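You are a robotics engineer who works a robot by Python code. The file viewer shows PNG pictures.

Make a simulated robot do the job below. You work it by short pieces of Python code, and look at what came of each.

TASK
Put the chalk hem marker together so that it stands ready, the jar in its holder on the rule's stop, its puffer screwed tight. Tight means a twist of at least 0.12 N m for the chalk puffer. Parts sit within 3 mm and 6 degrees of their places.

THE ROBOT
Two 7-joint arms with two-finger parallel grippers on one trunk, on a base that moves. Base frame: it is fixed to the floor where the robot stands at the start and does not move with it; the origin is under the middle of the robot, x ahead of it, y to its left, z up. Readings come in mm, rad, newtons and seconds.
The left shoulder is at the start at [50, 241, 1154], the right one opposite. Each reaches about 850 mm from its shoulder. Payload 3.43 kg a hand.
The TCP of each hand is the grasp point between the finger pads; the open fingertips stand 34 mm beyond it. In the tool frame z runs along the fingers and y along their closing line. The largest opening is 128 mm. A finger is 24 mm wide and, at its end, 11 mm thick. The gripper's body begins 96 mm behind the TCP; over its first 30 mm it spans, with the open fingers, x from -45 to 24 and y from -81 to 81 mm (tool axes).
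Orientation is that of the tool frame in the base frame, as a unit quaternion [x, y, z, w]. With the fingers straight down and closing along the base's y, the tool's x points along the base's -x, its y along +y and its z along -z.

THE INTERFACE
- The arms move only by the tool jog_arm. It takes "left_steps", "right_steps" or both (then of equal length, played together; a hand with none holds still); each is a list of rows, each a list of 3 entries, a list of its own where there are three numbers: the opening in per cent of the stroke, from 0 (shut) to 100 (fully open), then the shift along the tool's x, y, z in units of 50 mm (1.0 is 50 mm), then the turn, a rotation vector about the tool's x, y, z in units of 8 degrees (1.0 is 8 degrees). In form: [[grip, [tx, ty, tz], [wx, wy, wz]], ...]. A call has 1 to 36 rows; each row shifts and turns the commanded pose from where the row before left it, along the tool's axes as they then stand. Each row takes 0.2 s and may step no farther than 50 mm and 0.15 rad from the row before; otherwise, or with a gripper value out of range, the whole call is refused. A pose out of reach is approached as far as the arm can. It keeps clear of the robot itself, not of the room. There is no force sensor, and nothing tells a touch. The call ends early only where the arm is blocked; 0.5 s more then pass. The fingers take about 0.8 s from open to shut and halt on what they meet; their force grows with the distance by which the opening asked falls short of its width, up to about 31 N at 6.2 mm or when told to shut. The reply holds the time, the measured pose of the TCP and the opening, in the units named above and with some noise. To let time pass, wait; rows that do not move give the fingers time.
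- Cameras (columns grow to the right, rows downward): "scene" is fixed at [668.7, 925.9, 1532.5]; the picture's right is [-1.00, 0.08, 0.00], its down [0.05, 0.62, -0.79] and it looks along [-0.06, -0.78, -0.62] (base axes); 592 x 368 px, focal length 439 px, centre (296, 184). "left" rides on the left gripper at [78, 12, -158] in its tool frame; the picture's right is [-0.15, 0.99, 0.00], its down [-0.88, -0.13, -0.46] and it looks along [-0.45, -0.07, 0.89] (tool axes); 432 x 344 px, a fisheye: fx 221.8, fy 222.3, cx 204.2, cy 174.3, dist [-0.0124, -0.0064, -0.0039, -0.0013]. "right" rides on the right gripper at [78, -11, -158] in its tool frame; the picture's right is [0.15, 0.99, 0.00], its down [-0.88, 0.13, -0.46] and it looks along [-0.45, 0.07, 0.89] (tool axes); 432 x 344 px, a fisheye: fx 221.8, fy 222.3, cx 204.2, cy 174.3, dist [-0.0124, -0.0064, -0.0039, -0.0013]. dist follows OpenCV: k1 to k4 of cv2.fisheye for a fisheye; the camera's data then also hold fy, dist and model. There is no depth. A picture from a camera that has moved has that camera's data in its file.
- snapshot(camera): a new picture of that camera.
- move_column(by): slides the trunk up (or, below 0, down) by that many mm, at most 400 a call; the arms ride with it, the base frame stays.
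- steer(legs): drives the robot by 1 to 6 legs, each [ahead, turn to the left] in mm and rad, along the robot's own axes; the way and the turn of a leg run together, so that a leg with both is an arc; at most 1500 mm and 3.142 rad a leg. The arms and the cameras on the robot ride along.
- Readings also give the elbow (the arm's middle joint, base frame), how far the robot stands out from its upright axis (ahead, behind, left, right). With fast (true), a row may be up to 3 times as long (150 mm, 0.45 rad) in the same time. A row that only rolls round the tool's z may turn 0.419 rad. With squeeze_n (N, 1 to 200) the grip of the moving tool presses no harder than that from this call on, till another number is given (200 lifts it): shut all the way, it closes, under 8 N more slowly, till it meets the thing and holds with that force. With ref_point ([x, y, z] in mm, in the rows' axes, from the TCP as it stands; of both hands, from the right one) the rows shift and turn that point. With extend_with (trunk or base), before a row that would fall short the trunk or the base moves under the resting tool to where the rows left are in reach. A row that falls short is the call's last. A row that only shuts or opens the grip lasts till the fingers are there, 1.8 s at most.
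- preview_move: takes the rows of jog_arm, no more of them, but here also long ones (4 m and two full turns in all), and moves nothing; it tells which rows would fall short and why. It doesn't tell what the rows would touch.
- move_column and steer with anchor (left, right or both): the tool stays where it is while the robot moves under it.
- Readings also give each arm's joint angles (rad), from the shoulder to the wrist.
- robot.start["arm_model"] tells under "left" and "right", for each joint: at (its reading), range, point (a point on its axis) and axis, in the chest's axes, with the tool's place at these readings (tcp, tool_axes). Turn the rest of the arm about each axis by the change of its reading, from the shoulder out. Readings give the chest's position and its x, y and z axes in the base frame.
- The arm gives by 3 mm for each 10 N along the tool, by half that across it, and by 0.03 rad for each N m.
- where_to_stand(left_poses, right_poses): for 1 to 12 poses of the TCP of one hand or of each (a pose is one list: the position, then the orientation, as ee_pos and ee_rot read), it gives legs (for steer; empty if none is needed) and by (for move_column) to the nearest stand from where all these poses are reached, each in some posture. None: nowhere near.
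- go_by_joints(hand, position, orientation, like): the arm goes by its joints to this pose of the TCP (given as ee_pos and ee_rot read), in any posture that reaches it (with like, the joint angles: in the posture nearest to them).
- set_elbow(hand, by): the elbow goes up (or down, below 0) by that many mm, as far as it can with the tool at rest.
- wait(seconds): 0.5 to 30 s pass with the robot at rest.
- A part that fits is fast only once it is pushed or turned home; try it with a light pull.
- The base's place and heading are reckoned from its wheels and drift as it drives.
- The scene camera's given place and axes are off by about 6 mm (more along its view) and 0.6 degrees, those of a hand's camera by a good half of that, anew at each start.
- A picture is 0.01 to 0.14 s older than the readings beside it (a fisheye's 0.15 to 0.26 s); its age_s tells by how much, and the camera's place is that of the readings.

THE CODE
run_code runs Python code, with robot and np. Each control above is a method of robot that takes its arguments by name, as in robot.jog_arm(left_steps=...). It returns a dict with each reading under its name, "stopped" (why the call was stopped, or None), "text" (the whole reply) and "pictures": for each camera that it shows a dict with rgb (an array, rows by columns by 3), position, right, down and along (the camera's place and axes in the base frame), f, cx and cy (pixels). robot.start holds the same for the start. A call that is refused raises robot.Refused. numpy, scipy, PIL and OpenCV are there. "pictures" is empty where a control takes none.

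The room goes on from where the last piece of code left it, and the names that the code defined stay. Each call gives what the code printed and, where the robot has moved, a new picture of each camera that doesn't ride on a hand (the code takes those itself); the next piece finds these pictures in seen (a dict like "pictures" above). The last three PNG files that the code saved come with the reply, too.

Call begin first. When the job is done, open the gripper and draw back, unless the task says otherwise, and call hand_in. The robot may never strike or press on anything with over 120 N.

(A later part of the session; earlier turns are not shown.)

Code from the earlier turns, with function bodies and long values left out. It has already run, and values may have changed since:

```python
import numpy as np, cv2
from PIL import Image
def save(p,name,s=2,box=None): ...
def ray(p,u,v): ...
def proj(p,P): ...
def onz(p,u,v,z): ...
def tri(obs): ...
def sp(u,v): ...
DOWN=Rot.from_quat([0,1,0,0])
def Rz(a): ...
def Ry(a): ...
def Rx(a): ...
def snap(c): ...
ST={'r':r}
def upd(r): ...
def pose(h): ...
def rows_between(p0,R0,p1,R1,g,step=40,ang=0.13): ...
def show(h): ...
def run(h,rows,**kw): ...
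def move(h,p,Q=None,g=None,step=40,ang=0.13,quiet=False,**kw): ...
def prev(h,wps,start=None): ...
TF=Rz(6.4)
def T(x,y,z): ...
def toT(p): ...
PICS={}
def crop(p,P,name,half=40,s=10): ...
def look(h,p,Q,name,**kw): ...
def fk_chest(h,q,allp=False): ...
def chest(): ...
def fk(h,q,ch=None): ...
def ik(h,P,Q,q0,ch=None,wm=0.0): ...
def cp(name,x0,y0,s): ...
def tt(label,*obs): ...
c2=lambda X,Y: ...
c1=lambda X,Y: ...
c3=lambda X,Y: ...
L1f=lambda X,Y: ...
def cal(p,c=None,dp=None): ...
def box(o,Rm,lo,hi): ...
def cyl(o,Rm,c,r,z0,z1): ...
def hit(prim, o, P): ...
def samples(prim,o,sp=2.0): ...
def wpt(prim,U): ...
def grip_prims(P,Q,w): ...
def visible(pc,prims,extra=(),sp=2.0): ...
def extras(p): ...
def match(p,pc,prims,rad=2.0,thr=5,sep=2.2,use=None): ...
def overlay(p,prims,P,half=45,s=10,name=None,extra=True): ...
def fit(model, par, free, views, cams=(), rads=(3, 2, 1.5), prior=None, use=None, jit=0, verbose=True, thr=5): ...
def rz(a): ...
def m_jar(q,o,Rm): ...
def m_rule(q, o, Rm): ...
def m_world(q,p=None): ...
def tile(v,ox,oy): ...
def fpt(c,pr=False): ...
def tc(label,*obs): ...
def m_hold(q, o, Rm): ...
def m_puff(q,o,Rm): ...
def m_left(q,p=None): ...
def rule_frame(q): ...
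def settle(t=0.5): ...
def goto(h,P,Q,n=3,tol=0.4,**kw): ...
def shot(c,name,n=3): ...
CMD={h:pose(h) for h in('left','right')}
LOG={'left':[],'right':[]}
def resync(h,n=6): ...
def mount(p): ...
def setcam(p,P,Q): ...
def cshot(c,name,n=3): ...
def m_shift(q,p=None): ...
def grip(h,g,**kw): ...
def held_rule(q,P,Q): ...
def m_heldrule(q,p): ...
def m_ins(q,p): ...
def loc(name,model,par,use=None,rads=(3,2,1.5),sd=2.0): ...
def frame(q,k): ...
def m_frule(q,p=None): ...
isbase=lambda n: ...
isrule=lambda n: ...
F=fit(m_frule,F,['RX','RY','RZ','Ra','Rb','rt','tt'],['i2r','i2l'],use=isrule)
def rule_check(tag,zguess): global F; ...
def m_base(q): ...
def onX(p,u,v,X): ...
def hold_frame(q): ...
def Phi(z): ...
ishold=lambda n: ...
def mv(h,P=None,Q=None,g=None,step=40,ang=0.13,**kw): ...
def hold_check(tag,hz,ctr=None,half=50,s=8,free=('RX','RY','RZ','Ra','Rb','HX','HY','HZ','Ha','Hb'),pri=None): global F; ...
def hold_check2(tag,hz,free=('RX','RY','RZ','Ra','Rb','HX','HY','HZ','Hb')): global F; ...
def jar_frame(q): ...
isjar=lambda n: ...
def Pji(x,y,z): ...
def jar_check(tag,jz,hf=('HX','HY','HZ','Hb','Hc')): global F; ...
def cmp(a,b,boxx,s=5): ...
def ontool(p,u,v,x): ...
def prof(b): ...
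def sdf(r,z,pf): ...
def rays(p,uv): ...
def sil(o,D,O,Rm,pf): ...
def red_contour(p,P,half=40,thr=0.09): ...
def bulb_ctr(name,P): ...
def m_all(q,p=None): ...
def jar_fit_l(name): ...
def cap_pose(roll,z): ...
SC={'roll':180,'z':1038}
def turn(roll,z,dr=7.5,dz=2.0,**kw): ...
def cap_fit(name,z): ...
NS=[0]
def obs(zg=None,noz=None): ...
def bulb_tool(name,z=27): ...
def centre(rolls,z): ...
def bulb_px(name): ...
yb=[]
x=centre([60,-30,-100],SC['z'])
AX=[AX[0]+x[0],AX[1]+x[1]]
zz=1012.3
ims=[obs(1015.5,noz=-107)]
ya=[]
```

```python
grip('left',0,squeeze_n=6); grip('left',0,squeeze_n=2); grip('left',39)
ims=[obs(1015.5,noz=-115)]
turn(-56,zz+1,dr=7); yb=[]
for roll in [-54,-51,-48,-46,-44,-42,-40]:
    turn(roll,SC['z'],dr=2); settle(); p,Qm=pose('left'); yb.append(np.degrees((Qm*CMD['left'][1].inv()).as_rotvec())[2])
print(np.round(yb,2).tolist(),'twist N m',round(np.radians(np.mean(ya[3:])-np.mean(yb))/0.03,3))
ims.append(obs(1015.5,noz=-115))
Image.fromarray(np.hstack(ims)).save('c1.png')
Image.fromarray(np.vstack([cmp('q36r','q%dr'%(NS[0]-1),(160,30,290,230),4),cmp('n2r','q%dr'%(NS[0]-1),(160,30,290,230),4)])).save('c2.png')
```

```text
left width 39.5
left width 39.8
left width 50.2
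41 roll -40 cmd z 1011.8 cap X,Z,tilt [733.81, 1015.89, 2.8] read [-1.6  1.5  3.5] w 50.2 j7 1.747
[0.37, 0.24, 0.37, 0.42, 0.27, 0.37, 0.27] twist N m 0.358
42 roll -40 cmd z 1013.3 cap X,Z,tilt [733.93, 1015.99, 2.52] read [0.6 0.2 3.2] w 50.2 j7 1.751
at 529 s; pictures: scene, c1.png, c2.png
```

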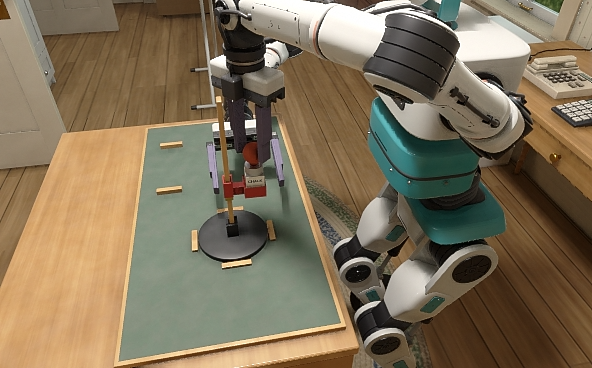

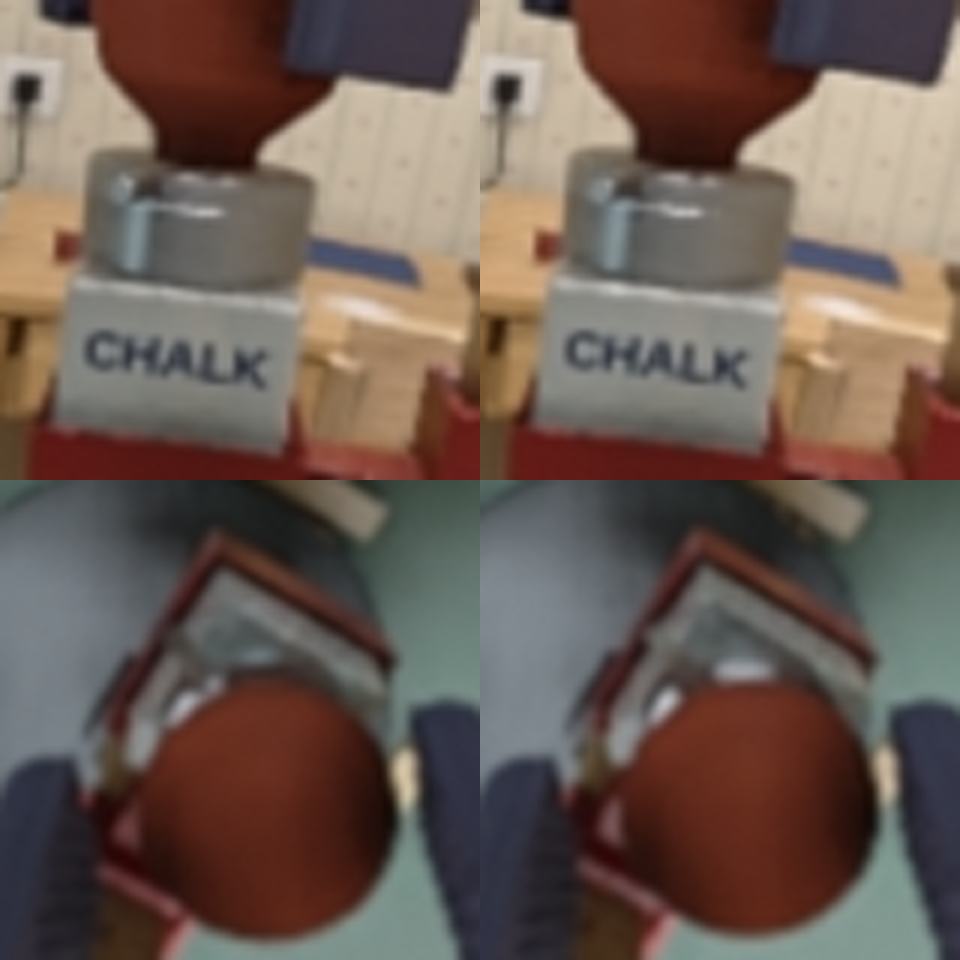

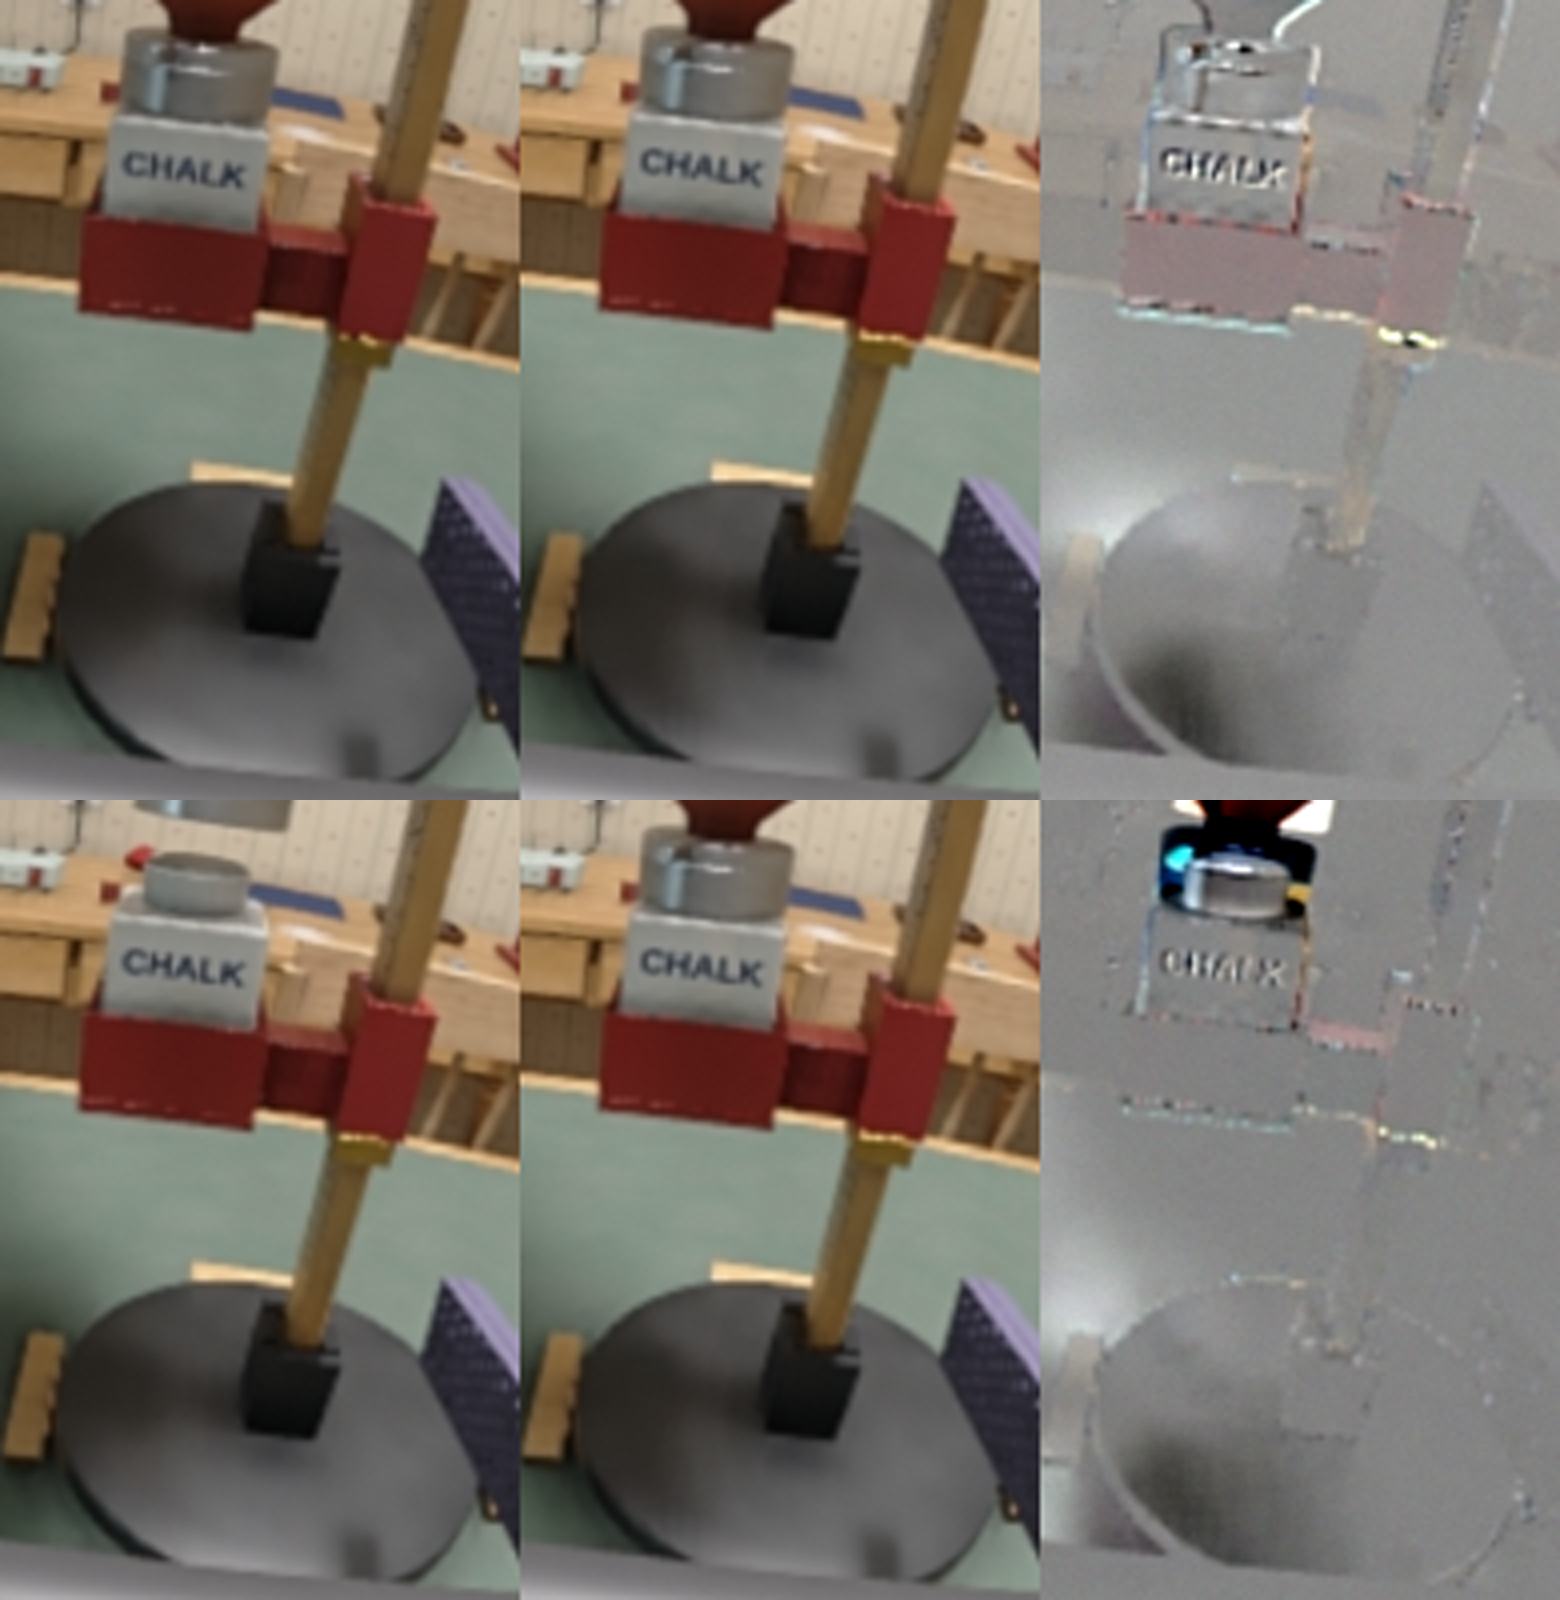

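```python
turn(0,SC['z']+4,dr=8); grip('left',60,squeeze_n=200)
mv('left',CMD['left'][0]+T(-2,0,55),step=15); resync('left',3)
mv('left',T(700,164,1150),TF*Ry(-15)*DOWN,g=100); mv('left',T(690,164,1110),TF*Ry(-35)*DOWN,step=20); settle()
f1=cshot('left','f1'); f2=cshot('right','f2')
mv('left',T(690,200,1160),TF*Ry(-25)*DOWN); mv('left',T(700,320,1160),TF*Rz(-45)*Ry(-30)*DOWN); mv('left',T(740,290,1040),TF*Rz(-90)*Ry(-40)*DOWN); settle()
f3=cshot('left','f3')
F.update(PX=727.3,PY=163.5,PZ=1015.5,Pb=0,Pa=0,Pc=-115,JX=728.3,JY=164,JZ=970.5,Jb=0,Ja=0,Jc=0,HX=780.3,HY=163.6,HZ=966,Hb=0,Ha=0,Hc=90,RX=780.8,RY=163.6,RZ=891.5,Ra=0,Rb=0,Rc=90)
for v in('f1','f2','f3'): loc(v,m_all,F,use=lambda n:n.startswith('cleat') or n=='disk')
G_=fit(m_all,F,['bx','by','byaw','RX','RY','RZ','Ra','Rb','HX','HY','HZ','Ha','Hb','Hc','JX','JY','JZ','Ja','Jb','Jc','PX','PY','PZ'],['f1','f2','f3'],rads=(2.5,2,1.5),use=lambda n:n not in('eq','top','noz','neck'),jit=0.3,prior={k:(0,1.5) for k in('Ra','Rb','Ha','Hb','Ja','Jb')})
Image.fromarray(np.hstack([overlay(PICS[v],m_all(G_),T(745,164,975),75,4) for v in('f1','f2','f3')])).save('c1.png')
```

```text
left width 76.7
left T [ 722.8  162.4 1146.8] err [-1.4  1.5  4.5] ang [-0.23, 0.01, 0.25] w 76.7 q [2.27, 0.44, -1.8, 1.53, 2.19, -1.68, 1.06]
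resync left [-0.4  1.3  3.4] [-0.16, 0.05, 0.3]
left T [ 700.6  163.4 1149.3] err [ 0.6 -0.6 -0.7] ang [0.11, -0.08, -0.26] w 128.0 q [2.4, 0.55, -1.8, 1.86, 2.05, -1.52, 1.24]
left T [ 689.1  163.3 1109. ] err [-0.9 -0.7 -1. ] ang [0.07, -0.1, 0.23] w 128.0 q [2.48, 0.59, -1.87, 2.26, 1.68, -1.32, 1.63]
left T [ 689.5  199.2 1158.8] err [-0.5 -0.8 -1.2] ang [0.05, 0.01, -0.28] w 128.0 q [2.51, 0.7, -1.82, 2.06, 1.94, -1.46, 1.29]
left T [ 700.7  319.1 1159.6] err [ 0.7 -0.9 -0.4] ang [-0.19, -0.14, -0.23] w 128.0 q [2.34, 1.27, -1.71, 2.0, 2.03, -1.48, 0.03]
left T [ 741.   291.4 1038.3] err [ 1.   1.4 -1.7] ang [-0.26, -0.07, 0.01] w 128.0 q [1.91, 1.17, -1.81, 1.7, 2.33, -1.28, -1.12]
f1 camera moved by [-2.72, 0.05, -0.4]
f2 camera moved by [0.91, -1.74, -0.21]
f3 camera moved by [0.8, 2.05, -0.87]
{'f1': (389, 0.21), 'f2': (454, 0.27), 'f3': (634, 0.24)}
{'bx': 781.11, 'by': 163.73, 'byaw': 0.24, 'RX': 780.21, 'RY': 163.52, 'RZ': 892.34, 'Ra': -0.25, 'Rb': -0.24, 'HX': 779.93, 'HY': 163.8, 'HZ': 965.78, 'Ha': -0.93, 'Hb': -1.16, 'Hc': 89.6, 'JX': 726.6, 'JY': 164.6, 'JZ': 970.28, 'Ja': 0.53, 'Jb': 0.53, 'Jc': 0.19, 'PX': 725.83, 'PY': 164.32, 'PZ': 1015.44}
{'f1': [0.1, 0.0, 0.7], 'f2': [-0.6, 0.9, -0.8], 'f3': [0.3, -0.2, -0.5]}
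at 541 s; pictures: scene, c1.png
```

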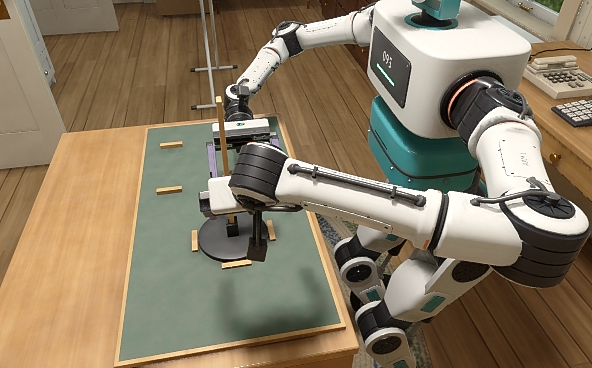

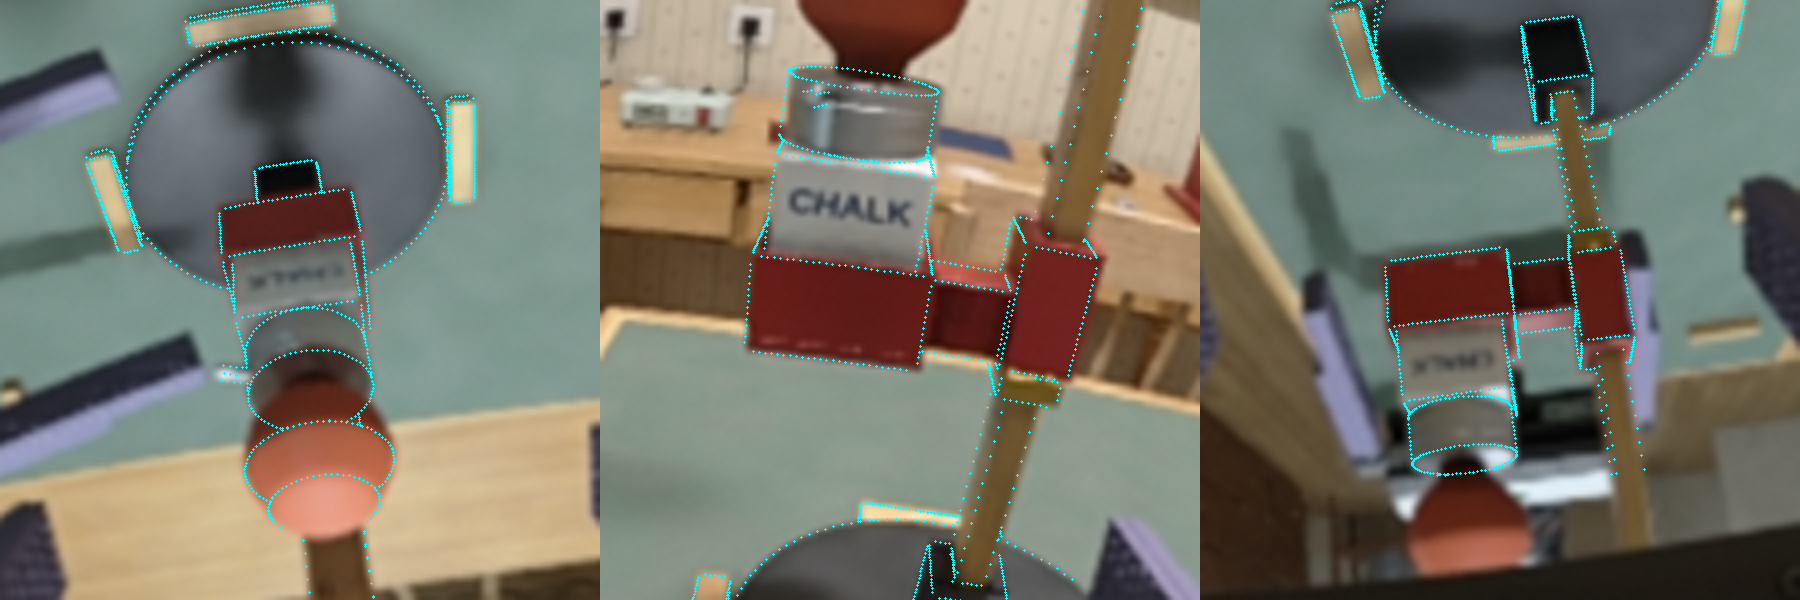

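```python
mv('right',T(745,10,975),step=25); mv('right',T(760,-100,1080),TF*Rz(90)*Ry(-45)*DOWN*Rz(180))
mv('left',T(720,420,1130),TF*Rz(-80)*Ry(-35)*DOWN)
settle(3)
s=shot('scene','end'); save(s,'s.png',4,(100,60,380,368))
save(cshot('right','endr'),'r.png',2); save(cshot('left','endl'),'l.png',2)
print(ST['r']['text'])
```

```text
right T [744.2   7.8 974.9] err [-0.8 -2.2 -0.1] ang [-0.14, -0.2, 0.12] w 128.1 q [1.15, 0.92, -1.39, 1.73, -0.54, 0.77, -1.47]
right T [ 758.7 -100.3 1079.2] err [-1.3 -0.3 -0.8] ang [0.12, 0.19, -0.09] w 128.1 q [1.78, 1.01, -1.55, 1.66, -0.82, 1.26, -0.94]
left T [ 720.1  419.7 1132.2] err [ 0.1 -0.3  2.2] ang [-0.0, -0.17, 0.1] w 128.0 q [2.2, 1.3, -1.79, 1.5, 2.28, -1.68, -1.04]
clock: 548.0
left_ee_pos: [668.8, 497.4, 1132.2]
left_ee_rot: [0.571, 0.764, -0.178, 0.241]
left_gripper_width: 128.0
left_joint angles: [2.199, 1.299, -1.792, 1.503, 2.276, -1.684, -1.037]
left_elbow: [354.8, 639.3, 1209.1]
right_ee_pos: [765.2, -14.6, 1079.4]
right_ee_rot: [0.616, 0.688, 0.255, -0.287]
right_gripper_width: 128.1
right_joint angles: [1.778, 1.007, -1.55, 1.663, -0.817, 1.265, -0.941]
right_elbow: [561.6, -375.7, 1187.9]
trunk travel left (down, up): [-325.0, 76.0]
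robot x, y, heading: [281.1, 89.0, 0.106]
stands out: [552.0, 280.0, 590.0, 555.0]
chest position: [279.3, 89.5, 1150.9]
chest axes: [[0.9939, 0.1101, 0.0], [-0.1101, 0.9939, 0.0], [0.0, 0.0, 1.0]]
at 548 s; pictures: scene, s.png, r.png, l.png
```

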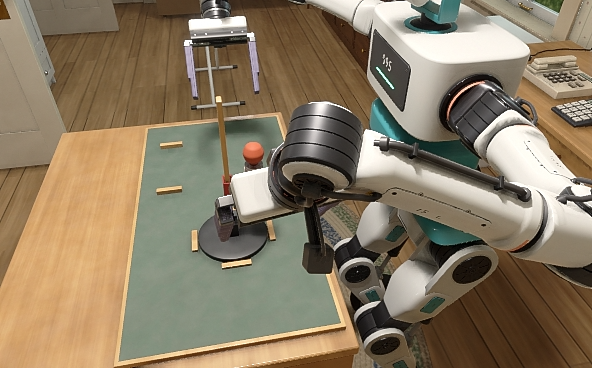

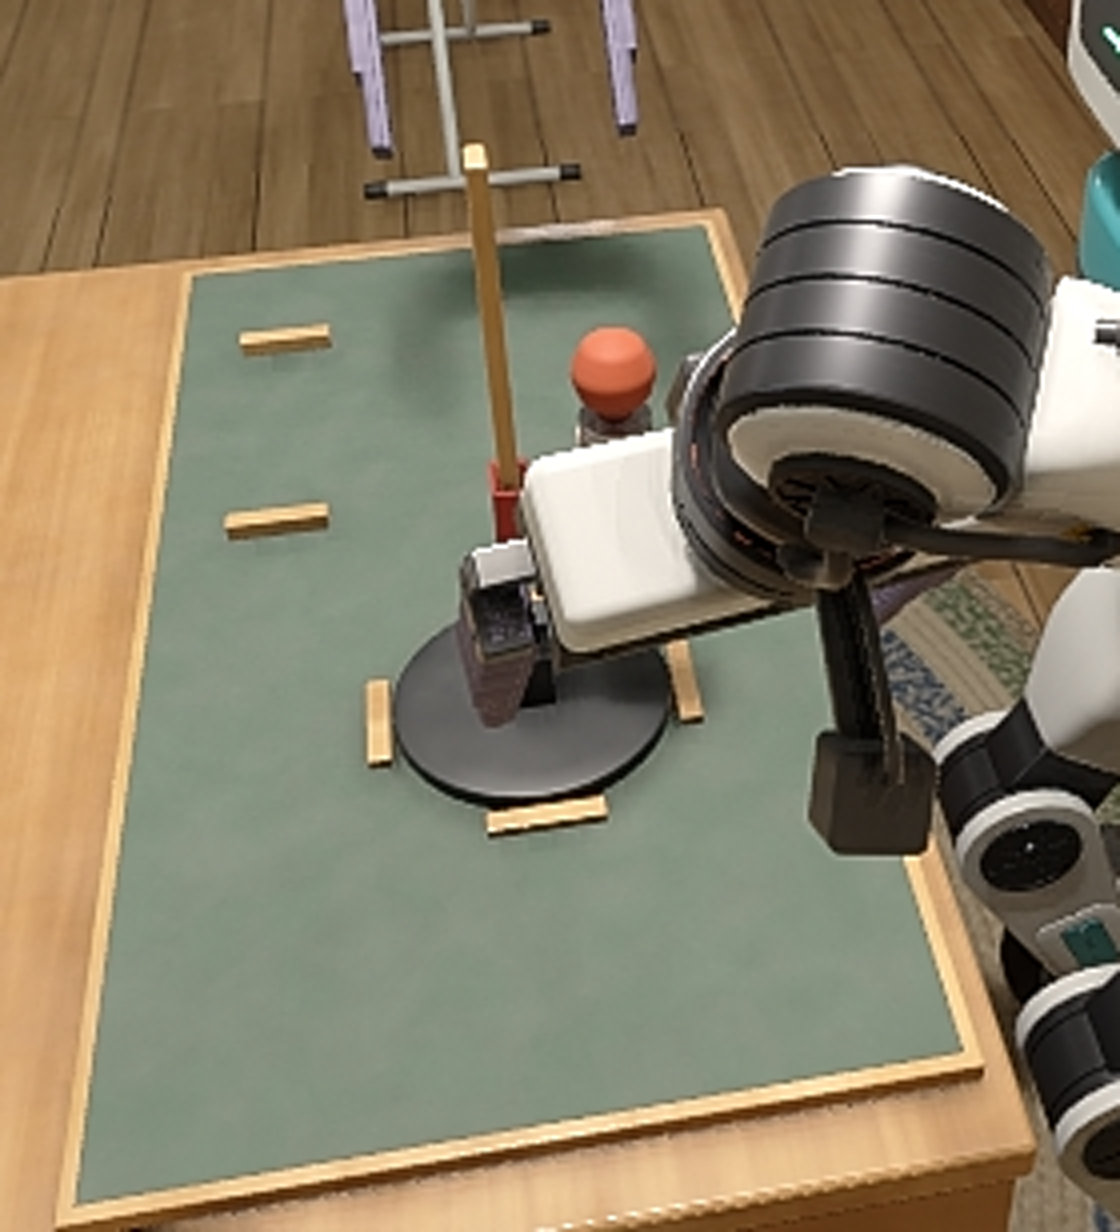

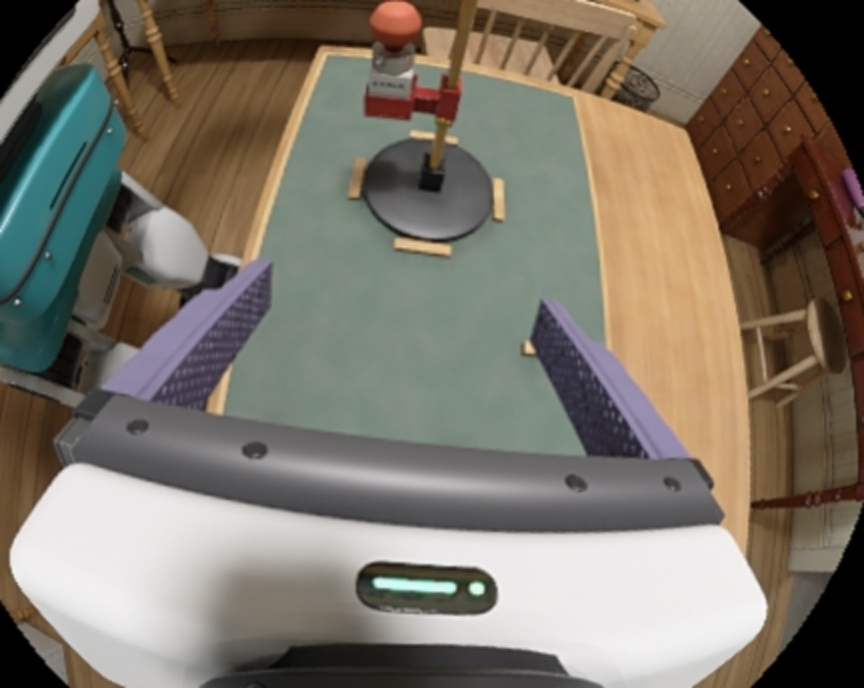

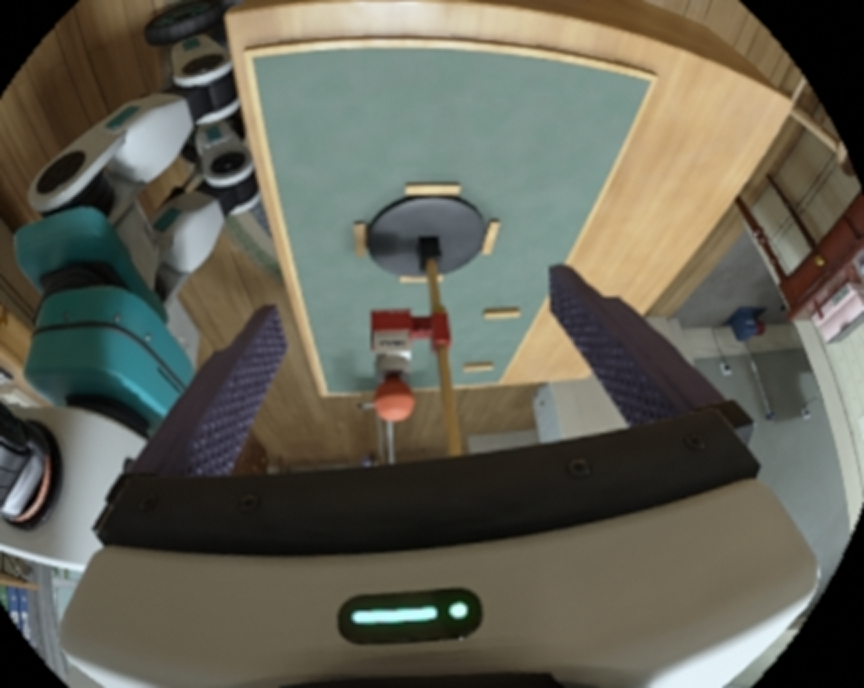

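Request:
hand_in()

```text
Handed in.
```

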